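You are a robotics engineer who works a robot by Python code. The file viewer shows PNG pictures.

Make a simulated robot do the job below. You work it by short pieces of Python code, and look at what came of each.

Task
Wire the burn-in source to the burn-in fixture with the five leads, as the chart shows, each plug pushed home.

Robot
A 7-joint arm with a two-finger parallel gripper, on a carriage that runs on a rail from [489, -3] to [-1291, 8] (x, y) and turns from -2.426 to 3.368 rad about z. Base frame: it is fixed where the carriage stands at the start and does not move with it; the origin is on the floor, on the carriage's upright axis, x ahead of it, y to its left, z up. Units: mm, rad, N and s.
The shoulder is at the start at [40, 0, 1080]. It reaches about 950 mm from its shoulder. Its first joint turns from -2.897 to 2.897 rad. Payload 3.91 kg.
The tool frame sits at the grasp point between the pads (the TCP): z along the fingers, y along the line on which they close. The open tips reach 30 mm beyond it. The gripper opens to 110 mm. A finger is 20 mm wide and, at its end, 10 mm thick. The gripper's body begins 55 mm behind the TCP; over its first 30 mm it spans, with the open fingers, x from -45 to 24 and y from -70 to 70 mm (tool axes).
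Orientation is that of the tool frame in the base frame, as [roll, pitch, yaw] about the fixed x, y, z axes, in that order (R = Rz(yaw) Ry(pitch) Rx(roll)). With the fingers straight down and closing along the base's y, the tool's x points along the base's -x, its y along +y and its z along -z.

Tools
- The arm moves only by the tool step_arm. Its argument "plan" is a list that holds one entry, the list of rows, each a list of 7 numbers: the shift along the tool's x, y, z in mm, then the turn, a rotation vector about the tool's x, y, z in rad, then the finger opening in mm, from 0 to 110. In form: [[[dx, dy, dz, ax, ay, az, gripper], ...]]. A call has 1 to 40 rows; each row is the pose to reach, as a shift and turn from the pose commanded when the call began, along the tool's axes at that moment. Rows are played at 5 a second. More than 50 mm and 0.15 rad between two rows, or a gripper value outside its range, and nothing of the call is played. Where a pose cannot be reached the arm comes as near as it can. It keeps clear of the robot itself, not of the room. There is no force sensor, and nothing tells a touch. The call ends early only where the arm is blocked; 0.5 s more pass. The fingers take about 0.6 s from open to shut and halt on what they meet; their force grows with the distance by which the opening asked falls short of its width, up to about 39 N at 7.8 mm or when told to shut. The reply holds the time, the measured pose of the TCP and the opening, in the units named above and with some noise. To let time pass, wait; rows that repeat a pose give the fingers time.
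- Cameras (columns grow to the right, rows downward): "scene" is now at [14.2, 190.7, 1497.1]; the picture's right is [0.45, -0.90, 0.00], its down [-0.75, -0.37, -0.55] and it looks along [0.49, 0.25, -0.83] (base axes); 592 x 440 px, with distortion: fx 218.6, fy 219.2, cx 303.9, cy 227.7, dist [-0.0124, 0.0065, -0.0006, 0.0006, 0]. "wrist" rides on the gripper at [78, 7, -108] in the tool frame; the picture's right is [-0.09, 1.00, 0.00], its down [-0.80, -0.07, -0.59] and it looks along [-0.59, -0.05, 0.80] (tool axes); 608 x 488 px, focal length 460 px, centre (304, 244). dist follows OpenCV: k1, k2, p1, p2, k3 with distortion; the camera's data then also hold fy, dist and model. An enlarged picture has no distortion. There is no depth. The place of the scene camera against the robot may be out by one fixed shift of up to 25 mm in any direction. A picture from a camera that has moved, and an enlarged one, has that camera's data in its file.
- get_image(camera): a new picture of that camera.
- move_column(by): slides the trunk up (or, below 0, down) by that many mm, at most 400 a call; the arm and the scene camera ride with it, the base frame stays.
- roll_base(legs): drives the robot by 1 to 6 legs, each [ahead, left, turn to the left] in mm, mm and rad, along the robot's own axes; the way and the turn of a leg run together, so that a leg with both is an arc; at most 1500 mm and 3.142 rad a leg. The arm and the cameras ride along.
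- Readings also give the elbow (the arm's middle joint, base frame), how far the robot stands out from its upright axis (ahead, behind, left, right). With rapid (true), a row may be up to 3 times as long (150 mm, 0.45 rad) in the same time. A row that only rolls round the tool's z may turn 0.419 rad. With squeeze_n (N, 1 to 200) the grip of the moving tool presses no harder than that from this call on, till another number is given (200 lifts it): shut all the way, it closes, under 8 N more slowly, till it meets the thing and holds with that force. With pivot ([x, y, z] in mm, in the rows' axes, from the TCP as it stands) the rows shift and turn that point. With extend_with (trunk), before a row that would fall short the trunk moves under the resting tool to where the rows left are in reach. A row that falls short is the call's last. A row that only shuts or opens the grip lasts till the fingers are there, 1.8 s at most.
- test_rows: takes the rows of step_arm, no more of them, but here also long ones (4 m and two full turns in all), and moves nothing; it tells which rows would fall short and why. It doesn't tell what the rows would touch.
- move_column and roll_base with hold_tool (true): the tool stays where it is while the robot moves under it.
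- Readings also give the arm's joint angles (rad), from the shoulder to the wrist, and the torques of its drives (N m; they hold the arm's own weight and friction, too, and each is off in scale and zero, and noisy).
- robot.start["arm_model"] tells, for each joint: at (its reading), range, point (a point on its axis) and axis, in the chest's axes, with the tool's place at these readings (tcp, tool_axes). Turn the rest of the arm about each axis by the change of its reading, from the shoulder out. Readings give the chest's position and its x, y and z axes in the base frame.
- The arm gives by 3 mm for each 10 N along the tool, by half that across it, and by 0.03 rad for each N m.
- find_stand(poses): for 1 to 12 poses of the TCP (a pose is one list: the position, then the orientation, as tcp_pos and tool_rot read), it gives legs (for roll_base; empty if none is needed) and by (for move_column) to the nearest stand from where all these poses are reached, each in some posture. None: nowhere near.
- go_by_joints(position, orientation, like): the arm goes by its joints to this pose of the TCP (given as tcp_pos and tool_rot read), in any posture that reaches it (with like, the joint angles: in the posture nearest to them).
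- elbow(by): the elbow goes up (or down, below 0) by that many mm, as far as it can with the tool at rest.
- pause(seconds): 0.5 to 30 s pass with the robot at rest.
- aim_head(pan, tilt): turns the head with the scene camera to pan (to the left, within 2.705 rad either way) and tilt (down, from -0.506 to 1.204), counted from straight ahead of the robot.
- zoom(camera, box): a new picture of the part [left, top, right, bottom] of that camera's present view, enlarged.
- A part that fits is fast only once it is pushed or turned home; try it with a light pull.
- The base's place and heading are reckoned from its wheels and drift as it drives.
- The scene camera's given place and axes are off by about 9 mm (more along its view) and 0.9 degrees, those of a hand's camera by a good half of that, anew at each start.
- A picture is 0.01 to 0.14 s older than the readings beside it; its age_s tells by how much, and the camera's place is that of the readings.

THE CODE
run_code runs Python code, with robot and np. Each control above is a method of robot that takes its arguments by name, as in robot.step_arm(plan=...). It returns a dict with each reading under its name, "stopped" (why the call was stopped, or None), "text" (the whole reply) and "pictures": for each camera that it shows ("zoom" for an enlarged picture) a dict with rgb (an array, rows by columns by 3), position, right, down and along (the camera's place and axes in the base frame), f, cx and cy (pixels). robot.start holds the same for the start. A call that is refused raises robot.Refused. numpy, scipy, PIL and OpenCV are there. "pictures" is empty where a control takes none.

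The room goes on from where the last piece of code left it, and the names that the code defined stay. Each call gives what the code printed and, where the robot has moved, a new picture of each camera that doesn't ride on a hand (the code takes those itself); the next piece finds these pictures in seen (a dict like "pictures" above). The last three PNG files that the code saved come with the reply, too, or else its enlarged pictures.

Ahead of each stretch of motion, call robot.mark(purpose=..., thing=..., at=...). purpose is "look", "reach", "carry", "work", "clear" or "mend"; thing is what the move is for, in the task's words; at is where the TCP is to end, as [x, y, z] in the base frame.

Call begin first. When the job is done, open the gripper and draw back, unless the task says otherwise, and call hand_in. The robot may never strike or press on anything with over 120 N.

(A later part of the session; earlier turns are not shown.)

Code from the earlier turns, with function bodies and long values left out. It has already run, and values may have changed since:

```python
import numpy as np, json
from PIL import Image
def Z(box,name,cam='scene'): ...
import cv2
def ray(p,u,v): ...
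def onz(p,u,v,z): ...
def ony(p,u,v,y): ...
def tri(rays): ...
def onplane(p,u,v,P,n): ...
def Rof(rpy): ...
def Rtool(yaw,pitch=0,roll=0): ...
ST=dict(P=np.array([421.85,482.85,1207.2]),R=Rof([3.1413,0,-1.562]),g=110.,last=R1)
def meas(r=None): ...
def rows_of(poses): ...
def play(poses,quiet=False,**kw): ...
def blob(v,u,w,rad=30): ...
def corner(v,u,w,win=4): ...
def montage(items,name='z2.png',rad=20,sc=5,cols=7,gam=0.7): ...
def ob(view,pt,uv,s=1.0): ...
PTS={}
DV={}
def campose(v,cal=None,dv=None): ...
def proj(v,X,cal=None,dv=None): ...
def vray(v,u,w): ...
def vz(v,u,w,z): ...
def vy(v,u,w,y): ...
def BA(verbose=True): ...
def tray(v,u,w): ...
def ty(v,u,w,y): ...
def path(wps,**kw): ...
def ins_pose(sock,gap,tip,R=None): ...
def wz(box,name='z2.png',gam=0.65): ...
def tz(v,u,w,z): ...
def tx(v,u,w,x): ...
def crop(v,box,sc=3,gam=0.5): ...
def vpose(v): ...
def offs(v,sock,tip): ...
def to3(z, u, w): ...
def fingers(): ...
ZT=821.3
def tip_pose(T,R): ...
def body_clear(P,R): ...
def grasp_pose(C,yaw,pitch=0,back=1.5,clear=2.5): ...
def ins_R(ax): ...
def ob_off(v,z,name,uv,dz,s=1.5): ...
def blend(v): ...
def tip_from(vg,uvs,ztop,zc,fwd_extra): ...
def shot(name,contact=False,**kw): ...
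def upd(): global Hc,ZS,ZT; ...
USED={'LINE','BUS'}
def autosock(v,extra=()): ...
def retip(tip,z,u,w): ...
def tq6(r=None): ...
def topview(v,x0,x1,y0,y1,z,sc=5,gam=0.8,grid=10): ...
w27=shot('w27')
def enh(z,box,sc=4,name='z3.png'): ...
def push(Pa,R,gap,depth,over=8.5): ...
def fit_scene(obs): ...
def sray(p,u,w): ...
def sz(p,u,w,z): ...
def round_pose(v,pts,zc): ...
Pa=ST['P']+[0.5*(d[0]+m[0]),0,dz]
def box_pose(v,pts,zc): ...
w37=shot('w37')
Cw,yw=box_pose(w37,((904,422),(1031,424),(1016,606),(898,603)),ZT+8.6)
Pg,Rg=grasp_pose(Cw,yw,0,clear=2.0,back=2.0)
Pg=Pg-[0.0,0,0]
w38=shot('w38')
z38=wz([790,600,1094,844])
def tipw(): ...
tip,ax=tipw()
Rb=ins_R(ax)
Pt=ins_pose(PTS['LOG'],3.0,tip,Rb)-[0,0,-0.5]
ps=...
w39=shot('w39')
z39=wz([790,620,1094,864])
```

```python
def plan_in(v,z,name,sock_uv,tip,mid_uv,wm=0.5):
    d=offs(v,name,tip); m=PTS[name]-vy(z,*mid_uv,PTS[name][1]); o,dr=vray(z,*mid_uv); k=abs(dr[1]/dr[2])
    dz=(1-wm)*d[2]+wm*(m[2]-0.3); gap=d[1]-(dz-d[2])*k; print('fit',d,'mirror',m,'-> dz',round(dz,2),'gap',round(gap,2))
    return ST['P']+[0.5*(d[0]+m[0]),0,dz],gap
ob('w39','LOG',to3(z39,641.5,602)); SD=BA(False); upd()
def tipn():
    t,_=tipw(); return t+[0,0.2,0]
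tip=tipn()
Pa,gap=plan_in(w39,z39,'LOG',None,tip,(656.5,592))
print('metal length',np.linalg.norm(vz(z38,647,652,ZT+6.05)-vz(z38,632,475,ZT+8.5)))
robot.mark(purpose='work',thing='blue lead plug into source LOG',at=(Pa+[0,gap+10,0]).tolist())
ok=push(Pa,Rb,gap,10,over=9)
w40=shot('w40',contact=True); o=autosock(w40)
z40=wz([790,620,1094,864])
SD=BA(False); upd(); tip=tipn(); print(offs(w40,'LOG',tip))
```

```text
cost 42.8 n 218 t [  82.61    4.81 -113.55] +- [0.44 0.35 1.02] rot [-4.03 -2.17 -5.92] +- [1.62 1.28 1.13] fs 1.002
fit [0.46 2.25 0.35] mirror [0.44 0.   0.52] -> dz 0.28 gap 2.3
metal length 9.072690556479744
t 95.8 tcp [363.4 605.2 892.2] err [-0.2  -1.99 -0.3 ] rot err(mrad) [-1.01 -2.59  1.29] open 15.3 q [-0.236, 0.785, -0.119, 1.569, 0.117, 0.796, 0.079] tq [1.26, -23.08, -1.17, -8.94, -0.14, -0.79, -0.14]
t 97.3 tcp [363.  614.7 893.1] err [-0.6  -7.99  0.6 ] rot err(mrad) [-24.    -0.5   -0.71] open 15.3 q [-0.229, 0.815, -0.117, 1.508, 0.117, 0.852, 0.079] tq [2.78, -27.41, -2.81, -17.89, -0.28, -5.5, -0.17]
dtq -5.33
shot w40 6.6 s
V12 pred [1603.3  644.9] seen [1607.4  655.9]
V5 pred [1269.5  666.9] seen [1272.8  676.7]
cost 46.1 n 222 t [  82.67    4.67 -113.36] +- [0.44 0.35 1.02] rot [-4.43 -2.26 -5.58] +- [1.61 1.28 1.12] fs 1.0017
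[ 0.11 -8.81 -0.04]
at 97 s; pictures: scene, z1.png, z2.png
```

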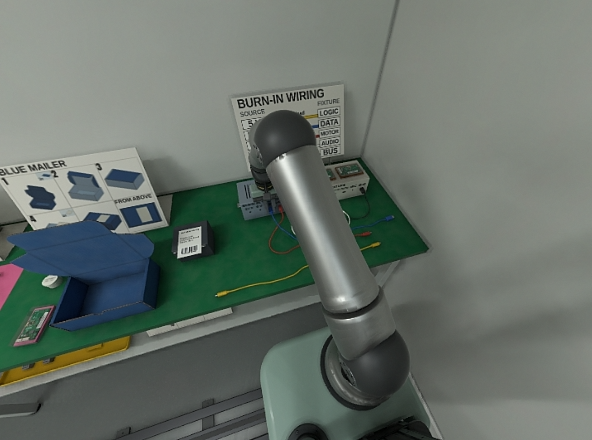

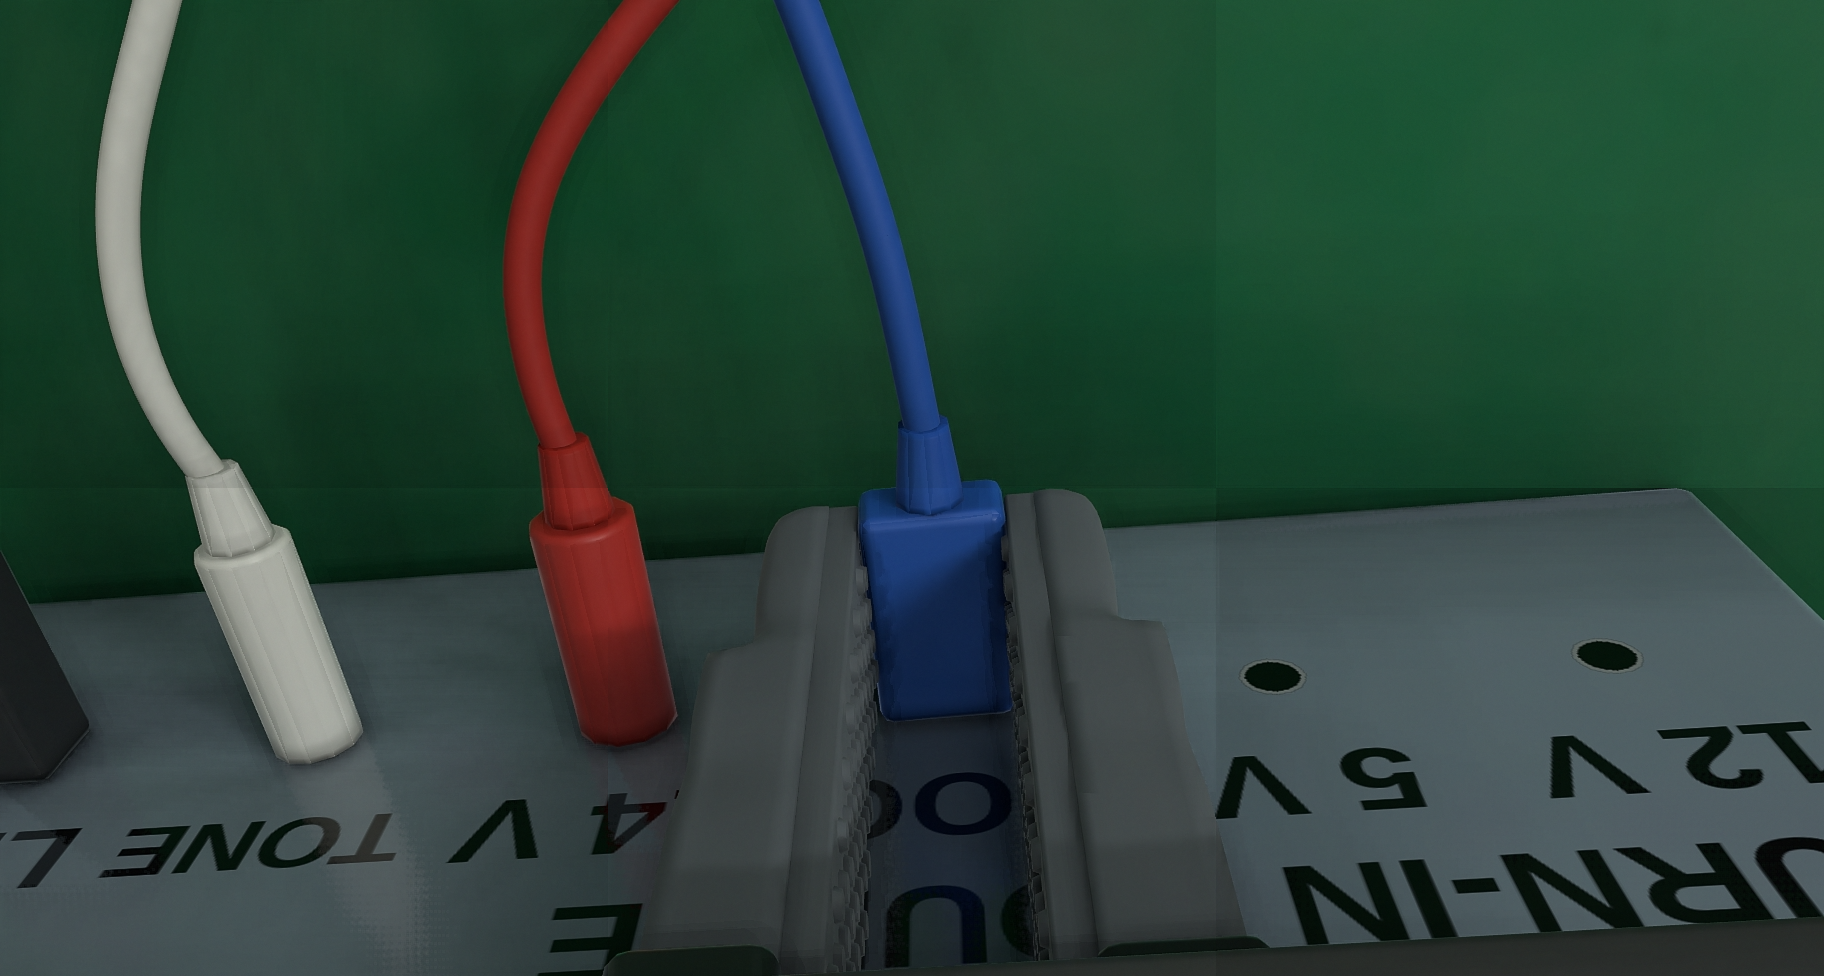

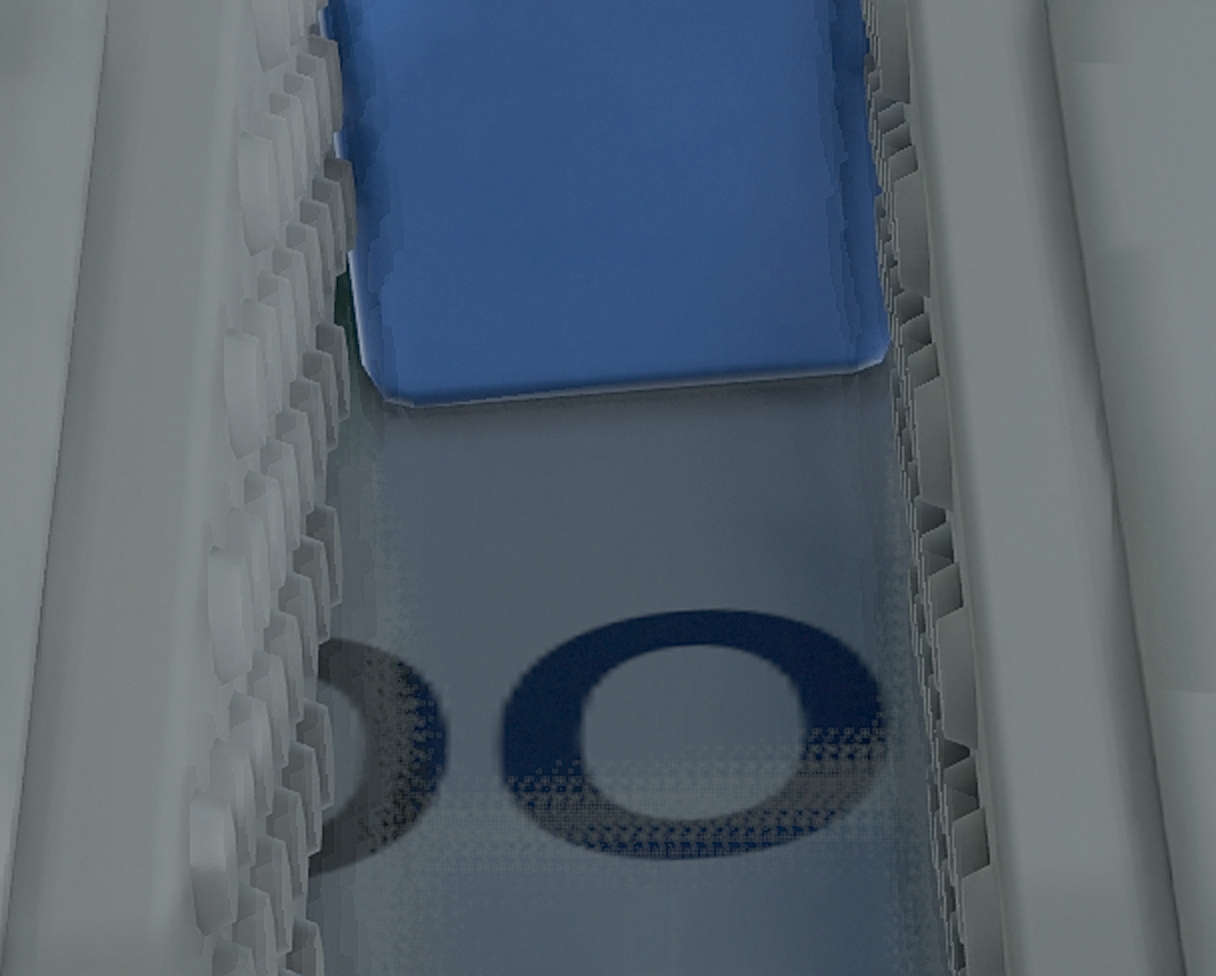

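```python
robot.mark(purpose='work',thing='light pull on blue lead plug in LOG',at=(Pa+[0,10,0]).tolist())
r=play([(Pa+[0,s,0],Rb,0) for s in (16.5,12,10.0)])
w41=shot('w41',contact=True,save=None); o=autosock(w41)
z41=wz([790,620,1094,864])
SD=BA(False); upd(); tip=tipn(); print(offs(w40,'LOG',tip),offs(w41,'LOG',tip))
s41=Z([205,175,345,310],'z3.png')
```

```text
t 98.1 tcp [363.4 613.2 891.4] err [-0.2   1.82 -1.1 ] rot err(mrad) [ 6.    0.57 -1.71] open 15.3 q [-0.232, 0.796, -0.119, 1.548, 0.117, 0.799, 0.079] tq [0.08, -23.53, -1.17, -5.53, -0.16, 1.14, -0.08]
shot w41 6.7 s
V12 pred [1610.   655.4] seen [1607.1  655.5]
V5 pred [1275.   677.7] seen [1272.7  676.8]
cost 46.5 n 226 t [  82.7     4.7  -113.35] +- [0.43 0.34 1.02] rot [-4.38 -2.27 -5.63] +- [1.6  1.28 1.11] fs 1.0019
[ 0.11 -8.84  0.  ] [ 0.19 -8.91  0.06]
at 98 s; pictures: scene, z2.png, z3.png
```

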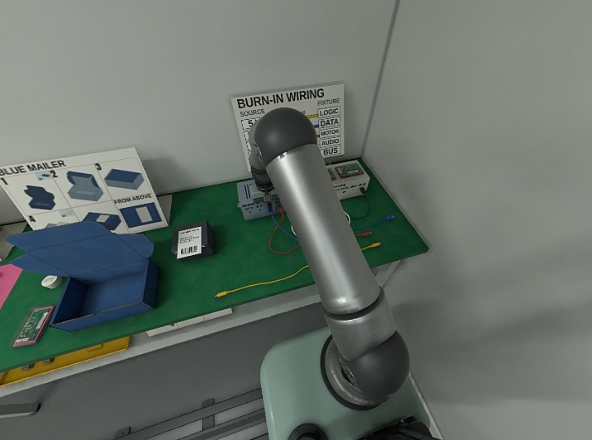

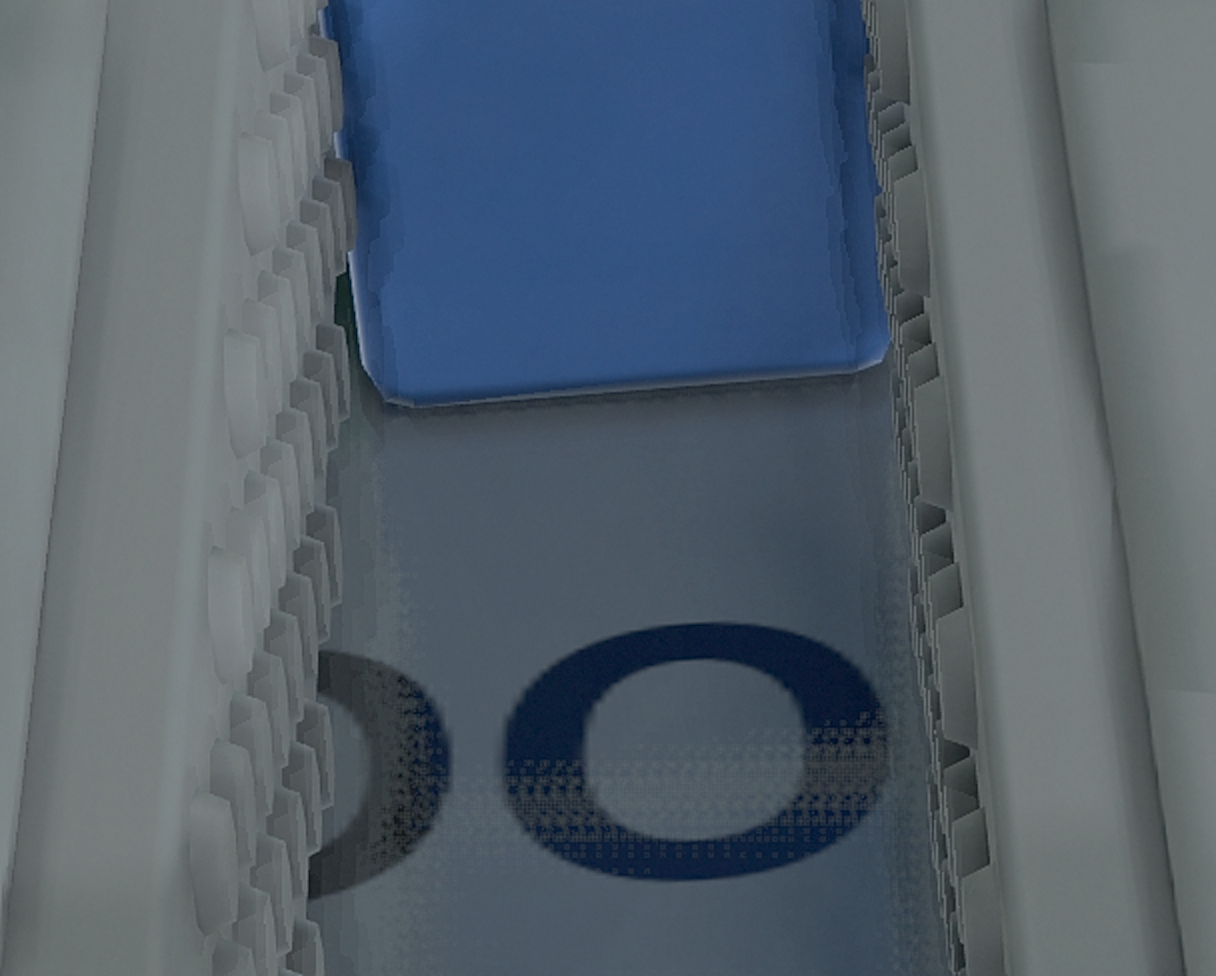

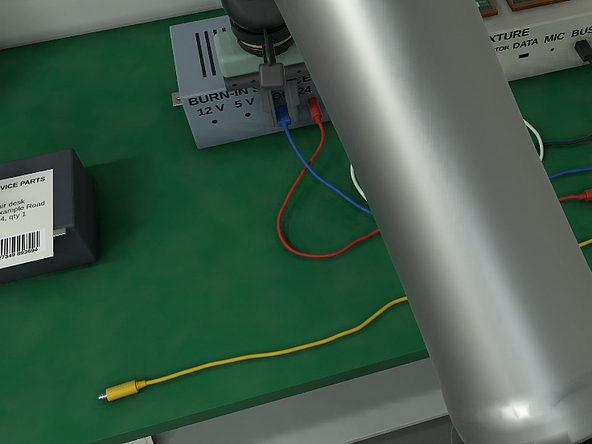

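```python
USED.add('LOG')
robot.mark(purpose='clear',thing='blue lead plug in LOG',at=(Pa+[0,5,35]).tolist())
r=play([(Pa+[0,11.9,0],Rb,26),(Pa+[0,11.9,0],Rb,26)],quiet=True)
Pg,Rg=grasp_pose([144,342.5],180,0,clear=2.3,back=1.8)
robot.mark(purpose='reach',thing='yellow lead, source-end plug',at=Pg.tolist())
ps=path([(Pa+[-2,2,30],Rb,26),([275,500,938],Rtool(128),30),([180,380,910],Rtool(171),30),(Pg+[2,2,28],Rg,30)],step=34)
print(len(ps),robot.test_rows(plan=[rows_of(ps+[(Pg,Rg,30)])])['text'])
r=play(ps)
w42=shot('w42')
s42=Z([270,165,420,280],'z3.png')
```

```text
16 every row is in reach
t 102.4 tcp [148.6 345.  879.9] err [ 0.2   0.3  -0.18] rot err(mrad) [ 3.6  -6.    1.01] open 30.0 q [-0.588, 0.56, 0.227, 2.098, -0.258, 0.511, -0.555] tq [0.57, -17.97, 1.53, -5.49, 0.04, -0.12, -0.16]
shot w42 7.1 s
at 102 s; pictures: scene, z1.png, z3.png
```

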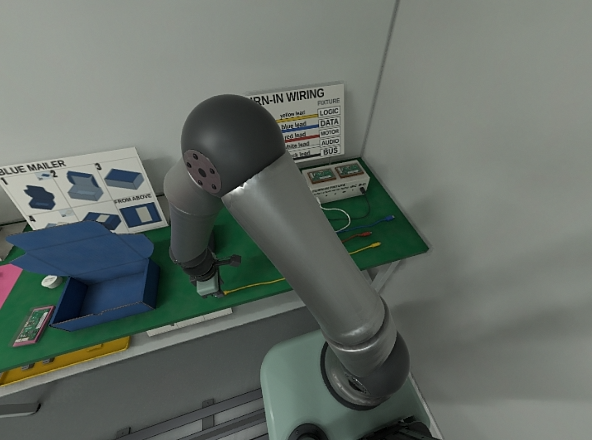

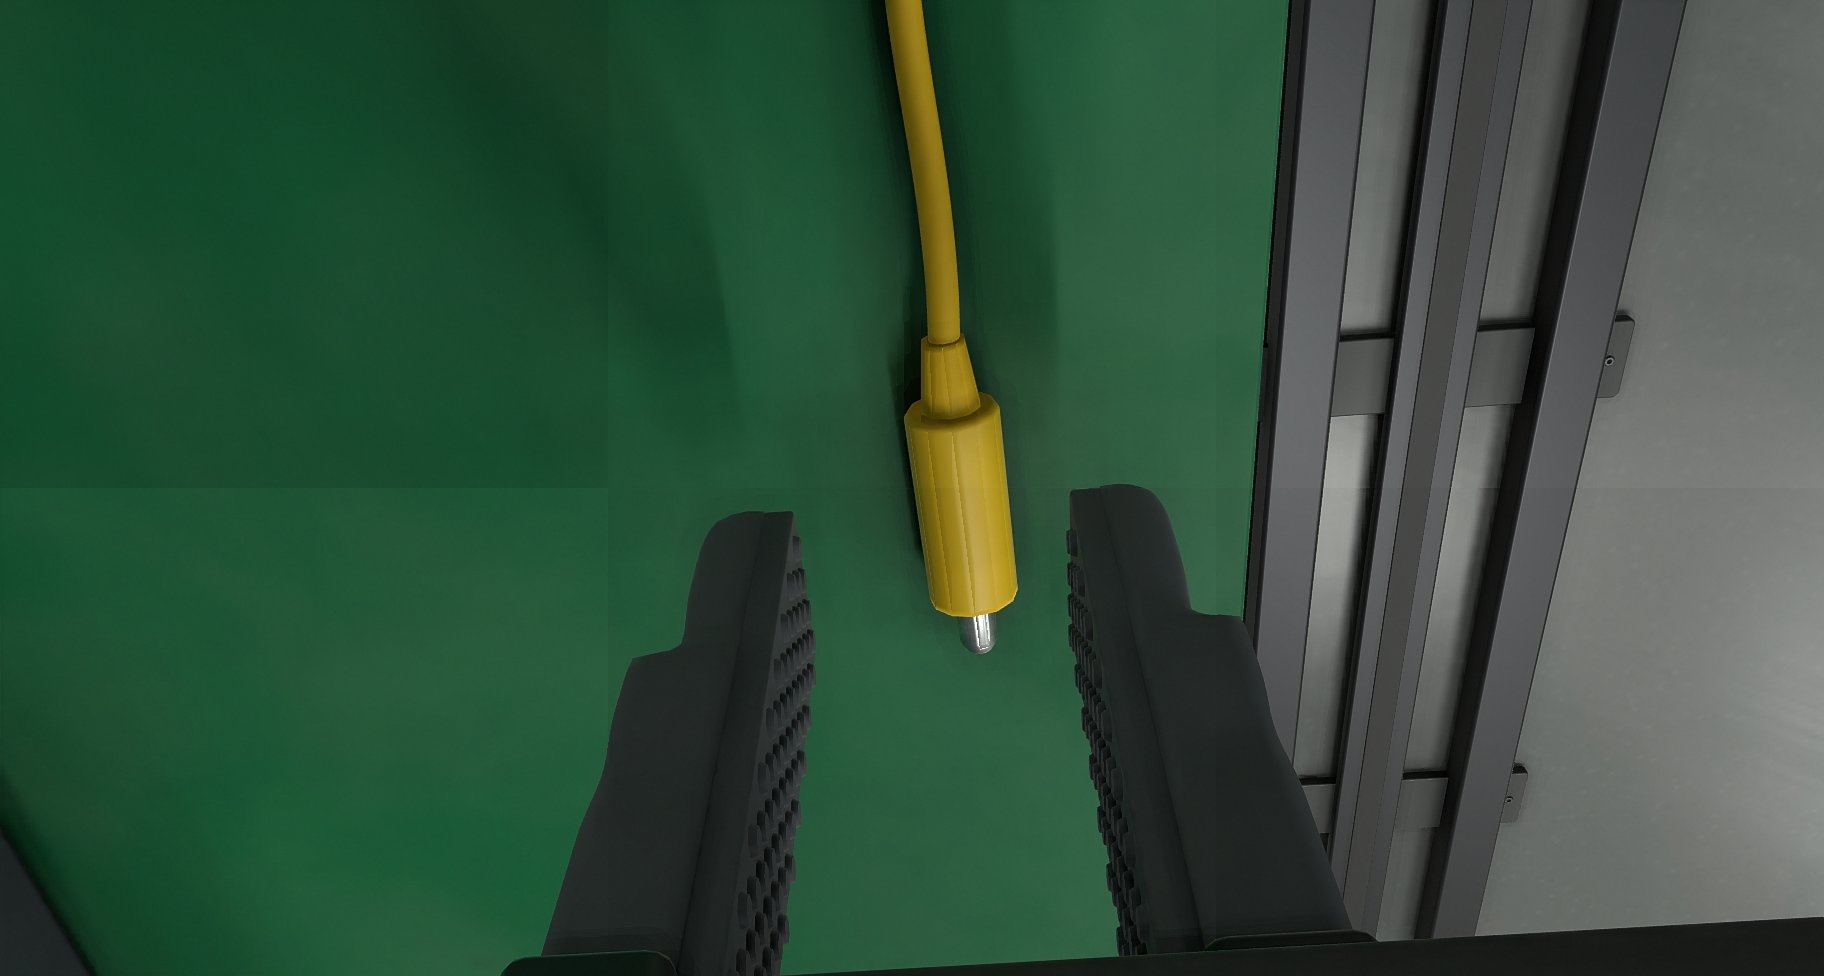

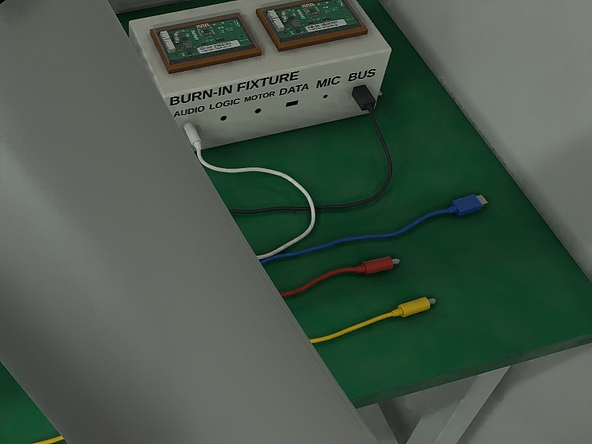

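```python
Cw,yw=round_pose(w42,((904.5,416),(999.5,407),(1017.5,592),(929,600)),ZT+6.1)
Pg,Rg=grasp_pose(Cw,yw,0,clear=2.3,back=1.8); print(Pg)
robot.mark(purpose='reach',thing='yellow lead, source-end plug',at=Pg.tolist())
r=play(path([(Pg+[0,0,10],Rg,30),(Pg,Rg,30)],step=15)+[(Pg,Rg,0)])
w43=shot('w43'); z43=wz([790,600,1094,844])
```

```text
centre [145.1  341.66 826.38] yaw -177.6 len 27.5 dia 12.2 12.4
[147.49 341.96 852.08]
t 104.1 tcp [146.  343.1 852.4] err [-1.49  1.14  0.32] rot err(mrad) [ 2.82 -5.89 -6.1 ] open 10.9 q [-0.609, 0.623, 0.209, 2.098, -0.293, 0.452, -0.555] tq [0.38, -18.1, 1.13, -5.46, -0.05, -0.06, -0.12]
shot w43 6.9 s
at 104 s; pictures: scene, z1.png, z2.png
```

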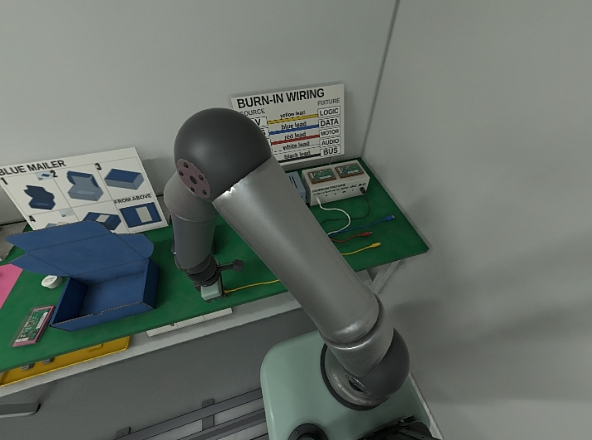

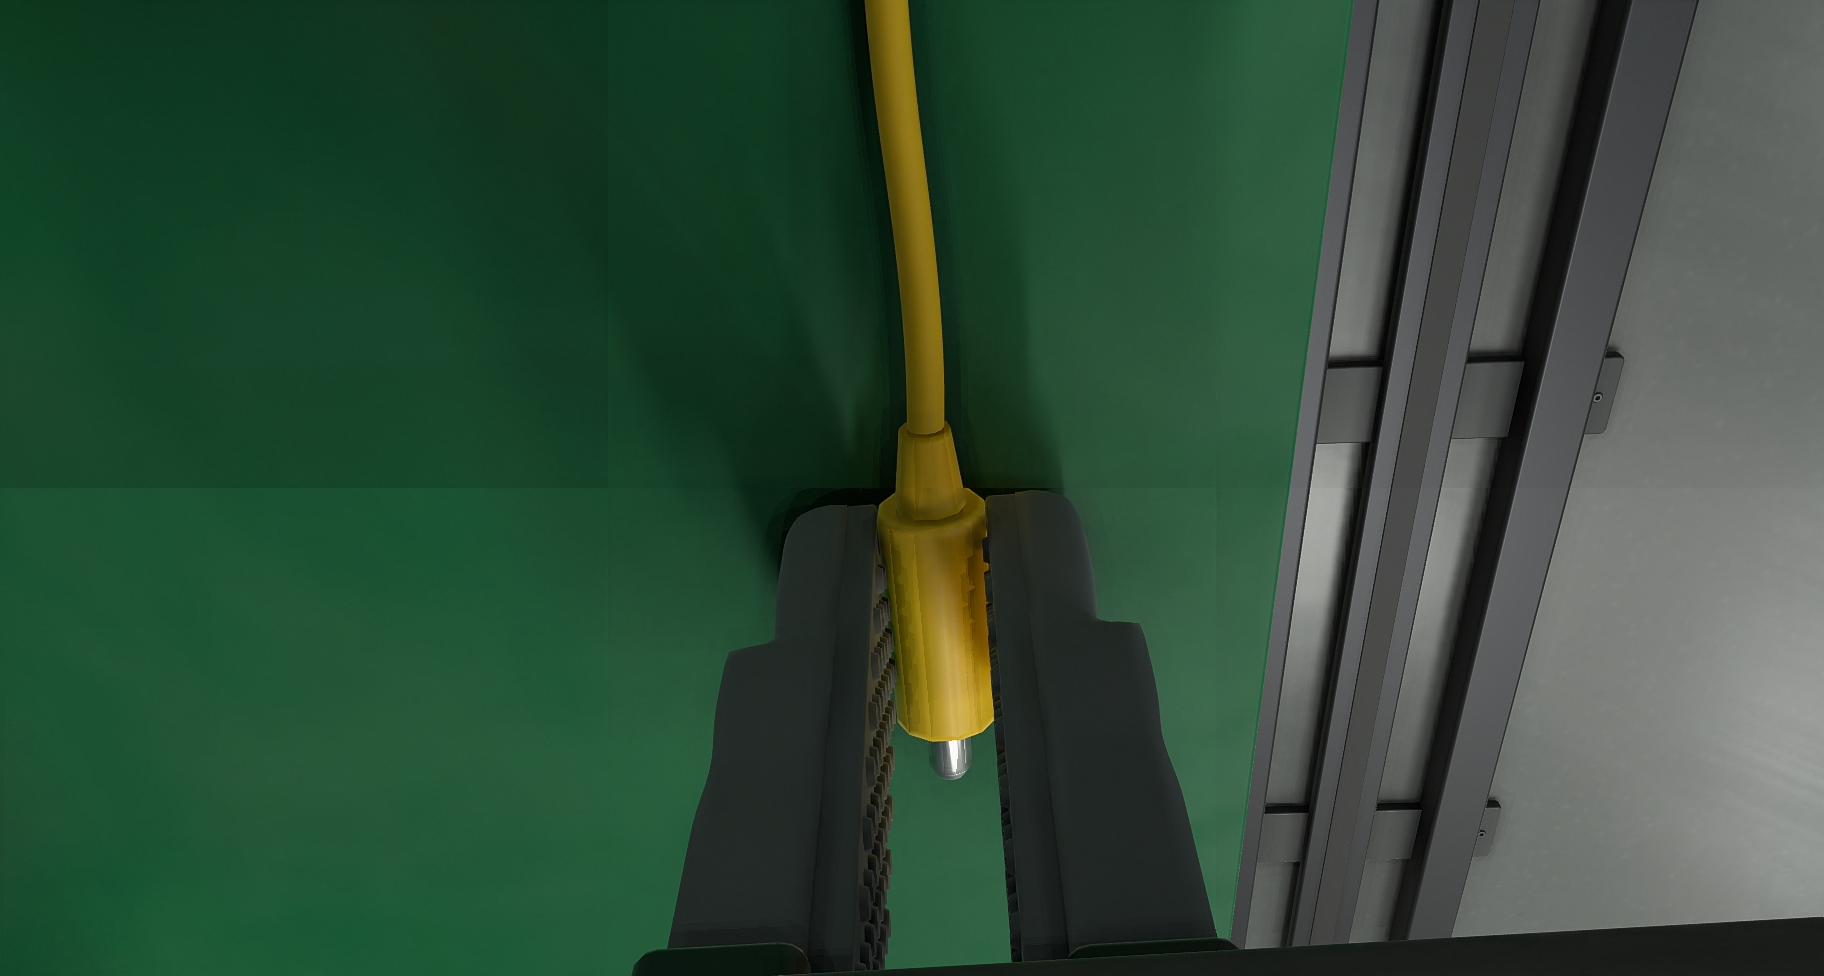

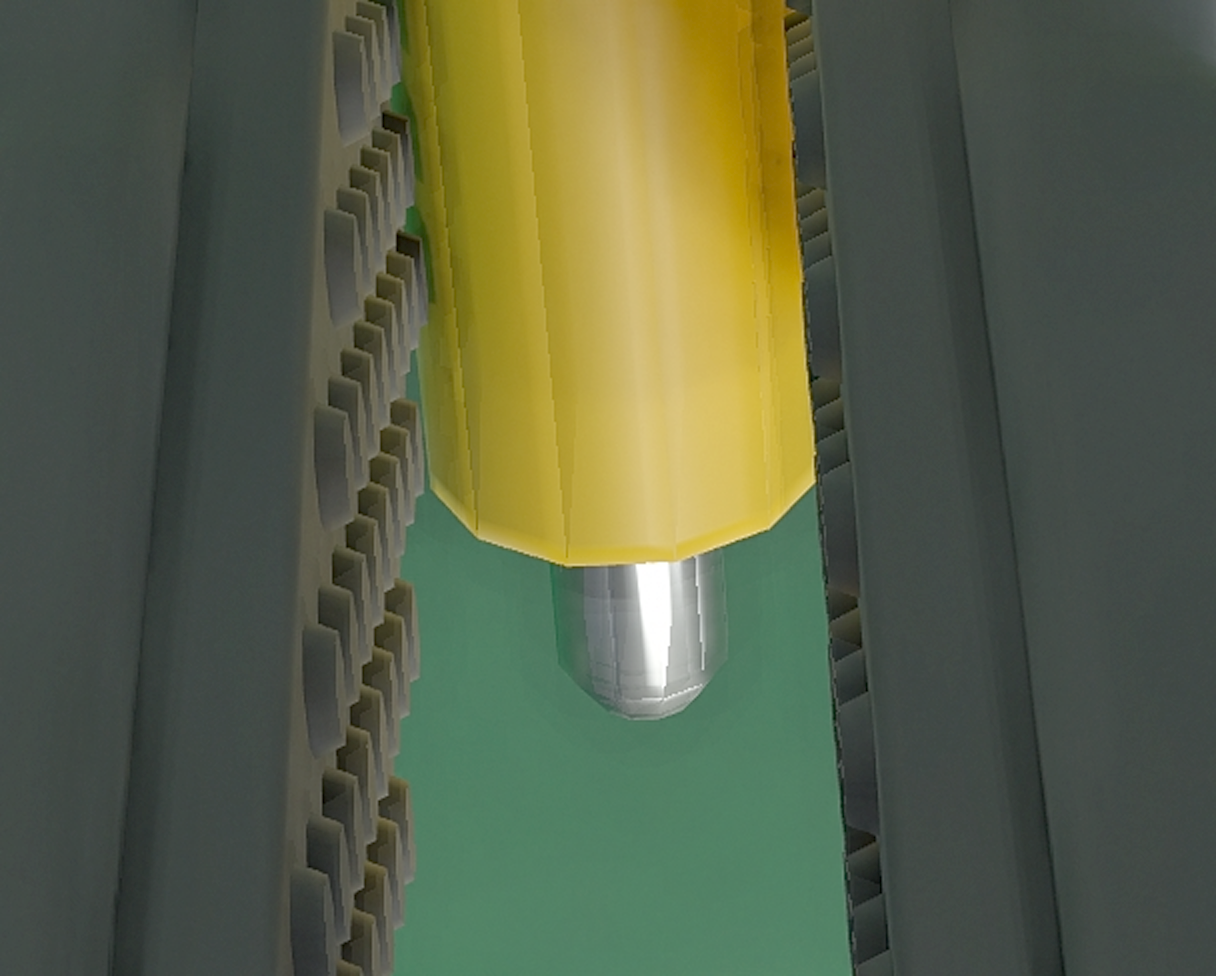

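```python
def tipw(): return tip_from(w43,[to3(z43,645,688)],ZT+6.2,ZT+6.2,0)
tip,ax=tipw(); Rb=ins_R(ax); print(tip,ax)
Pt=ins_pose(PTS['V5'],3.2,tip,Rb)-[0,0,-0.5]; print(Pt)
robot.mark(purpose='carry',thing='yellow lead plug to source 5 V',at=(Pt+[0,12,0]).tolist())
ps=path([(ST['P']+[5,10,28],Rtool(176),0),([225,450,920],Rtool(135),0),([298,558,912],Rtool(98),0),(Pt+[-2,-10,2],Rb,0),(Pt,Rb,0)],step=30)
print(len(ps),min(body_clear(P,R)[0] for P,R,g in ps),robot.test_rows(plan=[rows_of(ps)])['text'])
r=play(ps)
w44=shot('w44'); o=autosock(w44)
z44=wz([790,620,1094,864])
```

```text
[-26.68  -0.23  25.27] [-1.   -0.   -0.01]
[323.08 599.95 890.96]
16 29.7 every row is in reach
t 107.8 tcp [322.  599.8 889.9] err [-1.08 -0.15 -1.06] rot err(mrad) [1.   0.4  0.28] open 10.9 q [-0.309, 0.792, -0.126, 1.559, 0.126, 0.803, 0.143] tq [-0.07, -22.99, -0.93, -8.03, -0.07, -0.08, -0.08]
shot w44 6.5 s
V12 pred [1265.   773.7] seen [1265.2  773.9]
at 108 s; pictures: scene, z1.png, z2.png
```

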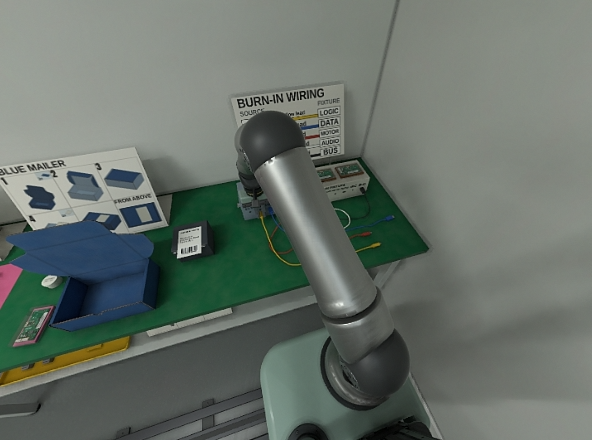

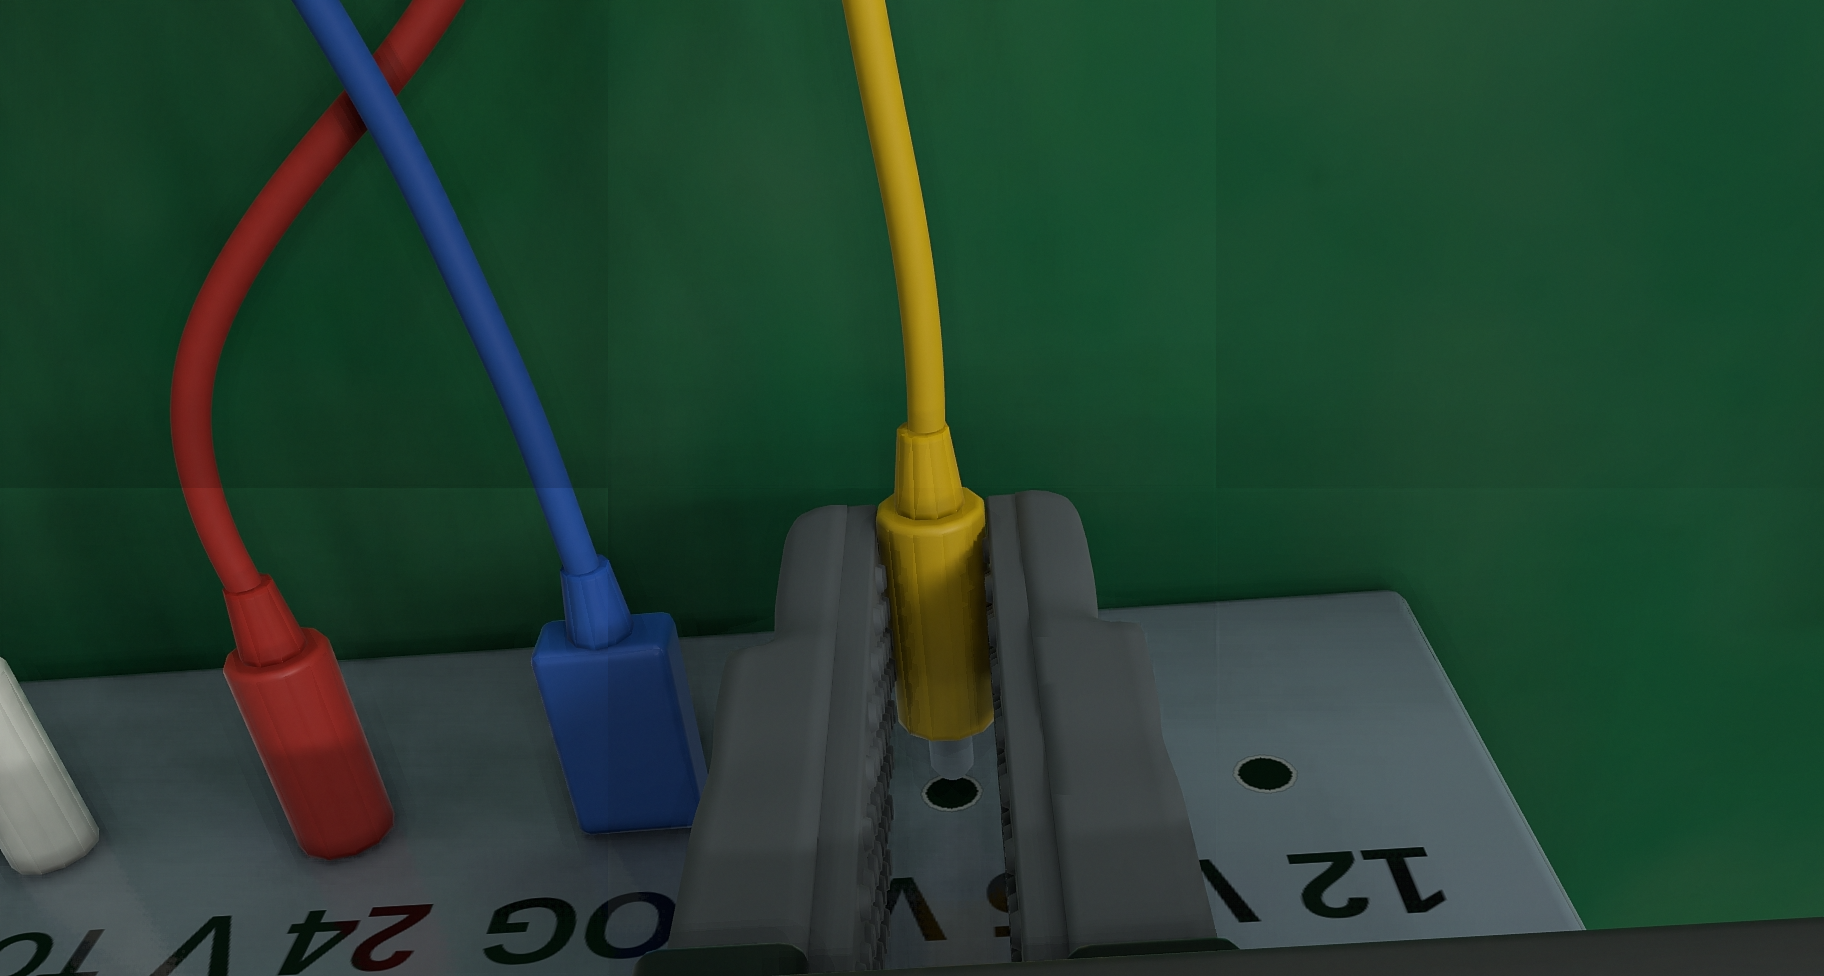

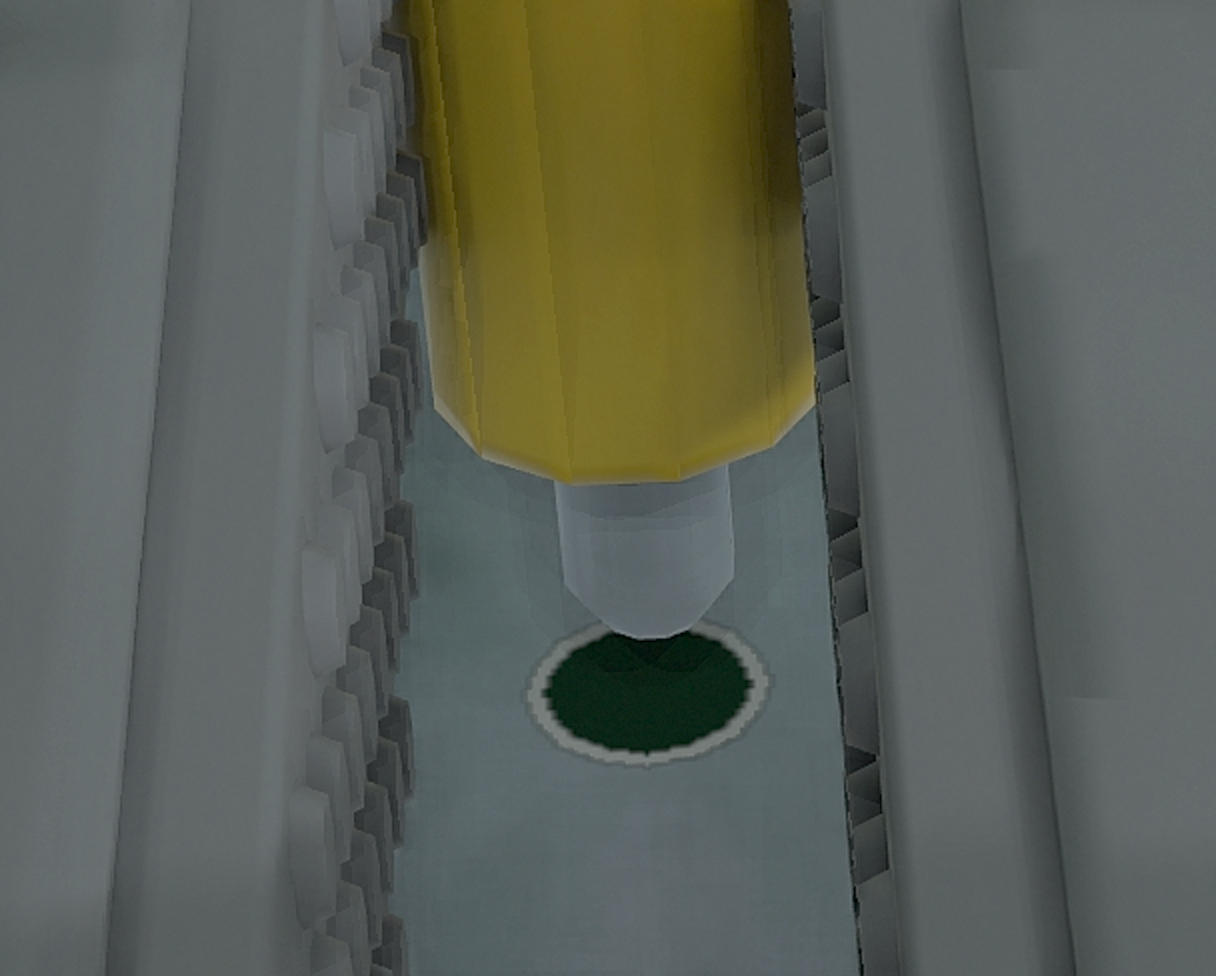

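```python
ob('w44','V5',to3(z44,649,690)); SD=BA(False); upd()
tip,ax=tipw(); tip=retip(tip,z44,649,607); print(tip,offs(w44,'V5',tip),DV['w44'])
t=z44['rgb'][600:960,470:830].astype(float); t=cv2.GaussianBlur(t,(0,0),2); m=np.median(t.reshape(-1,3),0)
Image.fromarray(cv2.resize(np.clip(128+(t-m)*14,0,255).astype(np.uint8),None,fx=2.5,fy=2.5)).save('z3.png')
```

```text
cost 46.5 n 230 t [  82.7     4.69 -113.35] +- [0.43 0.33 1.02] rot [-4.41 -2.3  -5.62] +- [1.6  1.27 1.08] fs 1.0019
[-26.68  -0.12  25.29] [0.25 3.29 0.16] [ 0.04 -0.03  0.04  0.   -0.06  0.08]
at 108 s; pictures: z3.png
```

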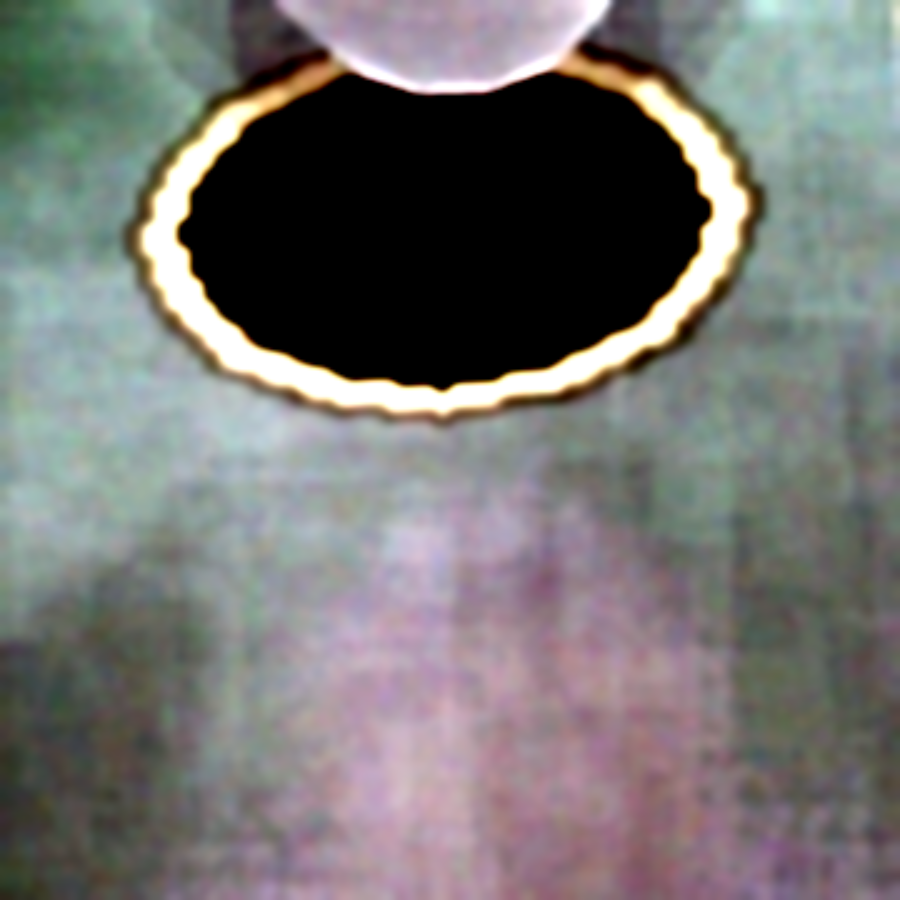

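```python
Pa=ST['P']+[0.25,0,-1.0]; gap=4.2
robot.mark(purpose='work',thing='yellow lead plug into source 5 V',at=(Pa+[0,gap+9,0]).tolist())
ok=push(Pa,Rb,gap,8.7,over=9)
w45=shot('w45',contact=True); o=autosock(w45)
z45=wz([790,620,1094,864])
SD=BA(False); upd(); tip,ax=tipw(); tip=retip(tip,z44,649,607); print(offs(w45,'V5',tip))
```

```text
t 108.8 tcp [322.6 605.  890.2] err [-0.73 -2.65  0.24] rot err(mrad) [-3.01 -2.58  1.31] open 10.9 q [-0.305, 0.808, -0.126, 1.531, 0.126, 0.82, 0.141] tq [0.34, -23.71, -0.32, -9.13, 0.09, -0.73, -0.15]
t 110.1 tcp [322.4 615.3 888.2] err [-0.93 -6.55 -1.76] rot err(mrad) [-22.    -0.53   1.3 ] open 10.9 q [-0.297, 0.836, -0.124, 1.473, 0.126, 0.867, 0.14] tq [2.35, -26.13, -2.54, -16.38, -0.24, -4.95, -0.22]
dtq -4.87
shot w45 8.3 s
V12 pred [1272.7  689.1] seen [1277.5  689.7]
cost 47.1 n 232 t [  82.67    4.63 -113.34] +- [0.42 0.32 1.02] rot [-4.5  -2.25 -5.56] +- [1.59 1.27 1.06] fs 1.0016
[  0.3  -11.5    2.92]
at 110 s; pictures: scene, z1.png, z2.png
```

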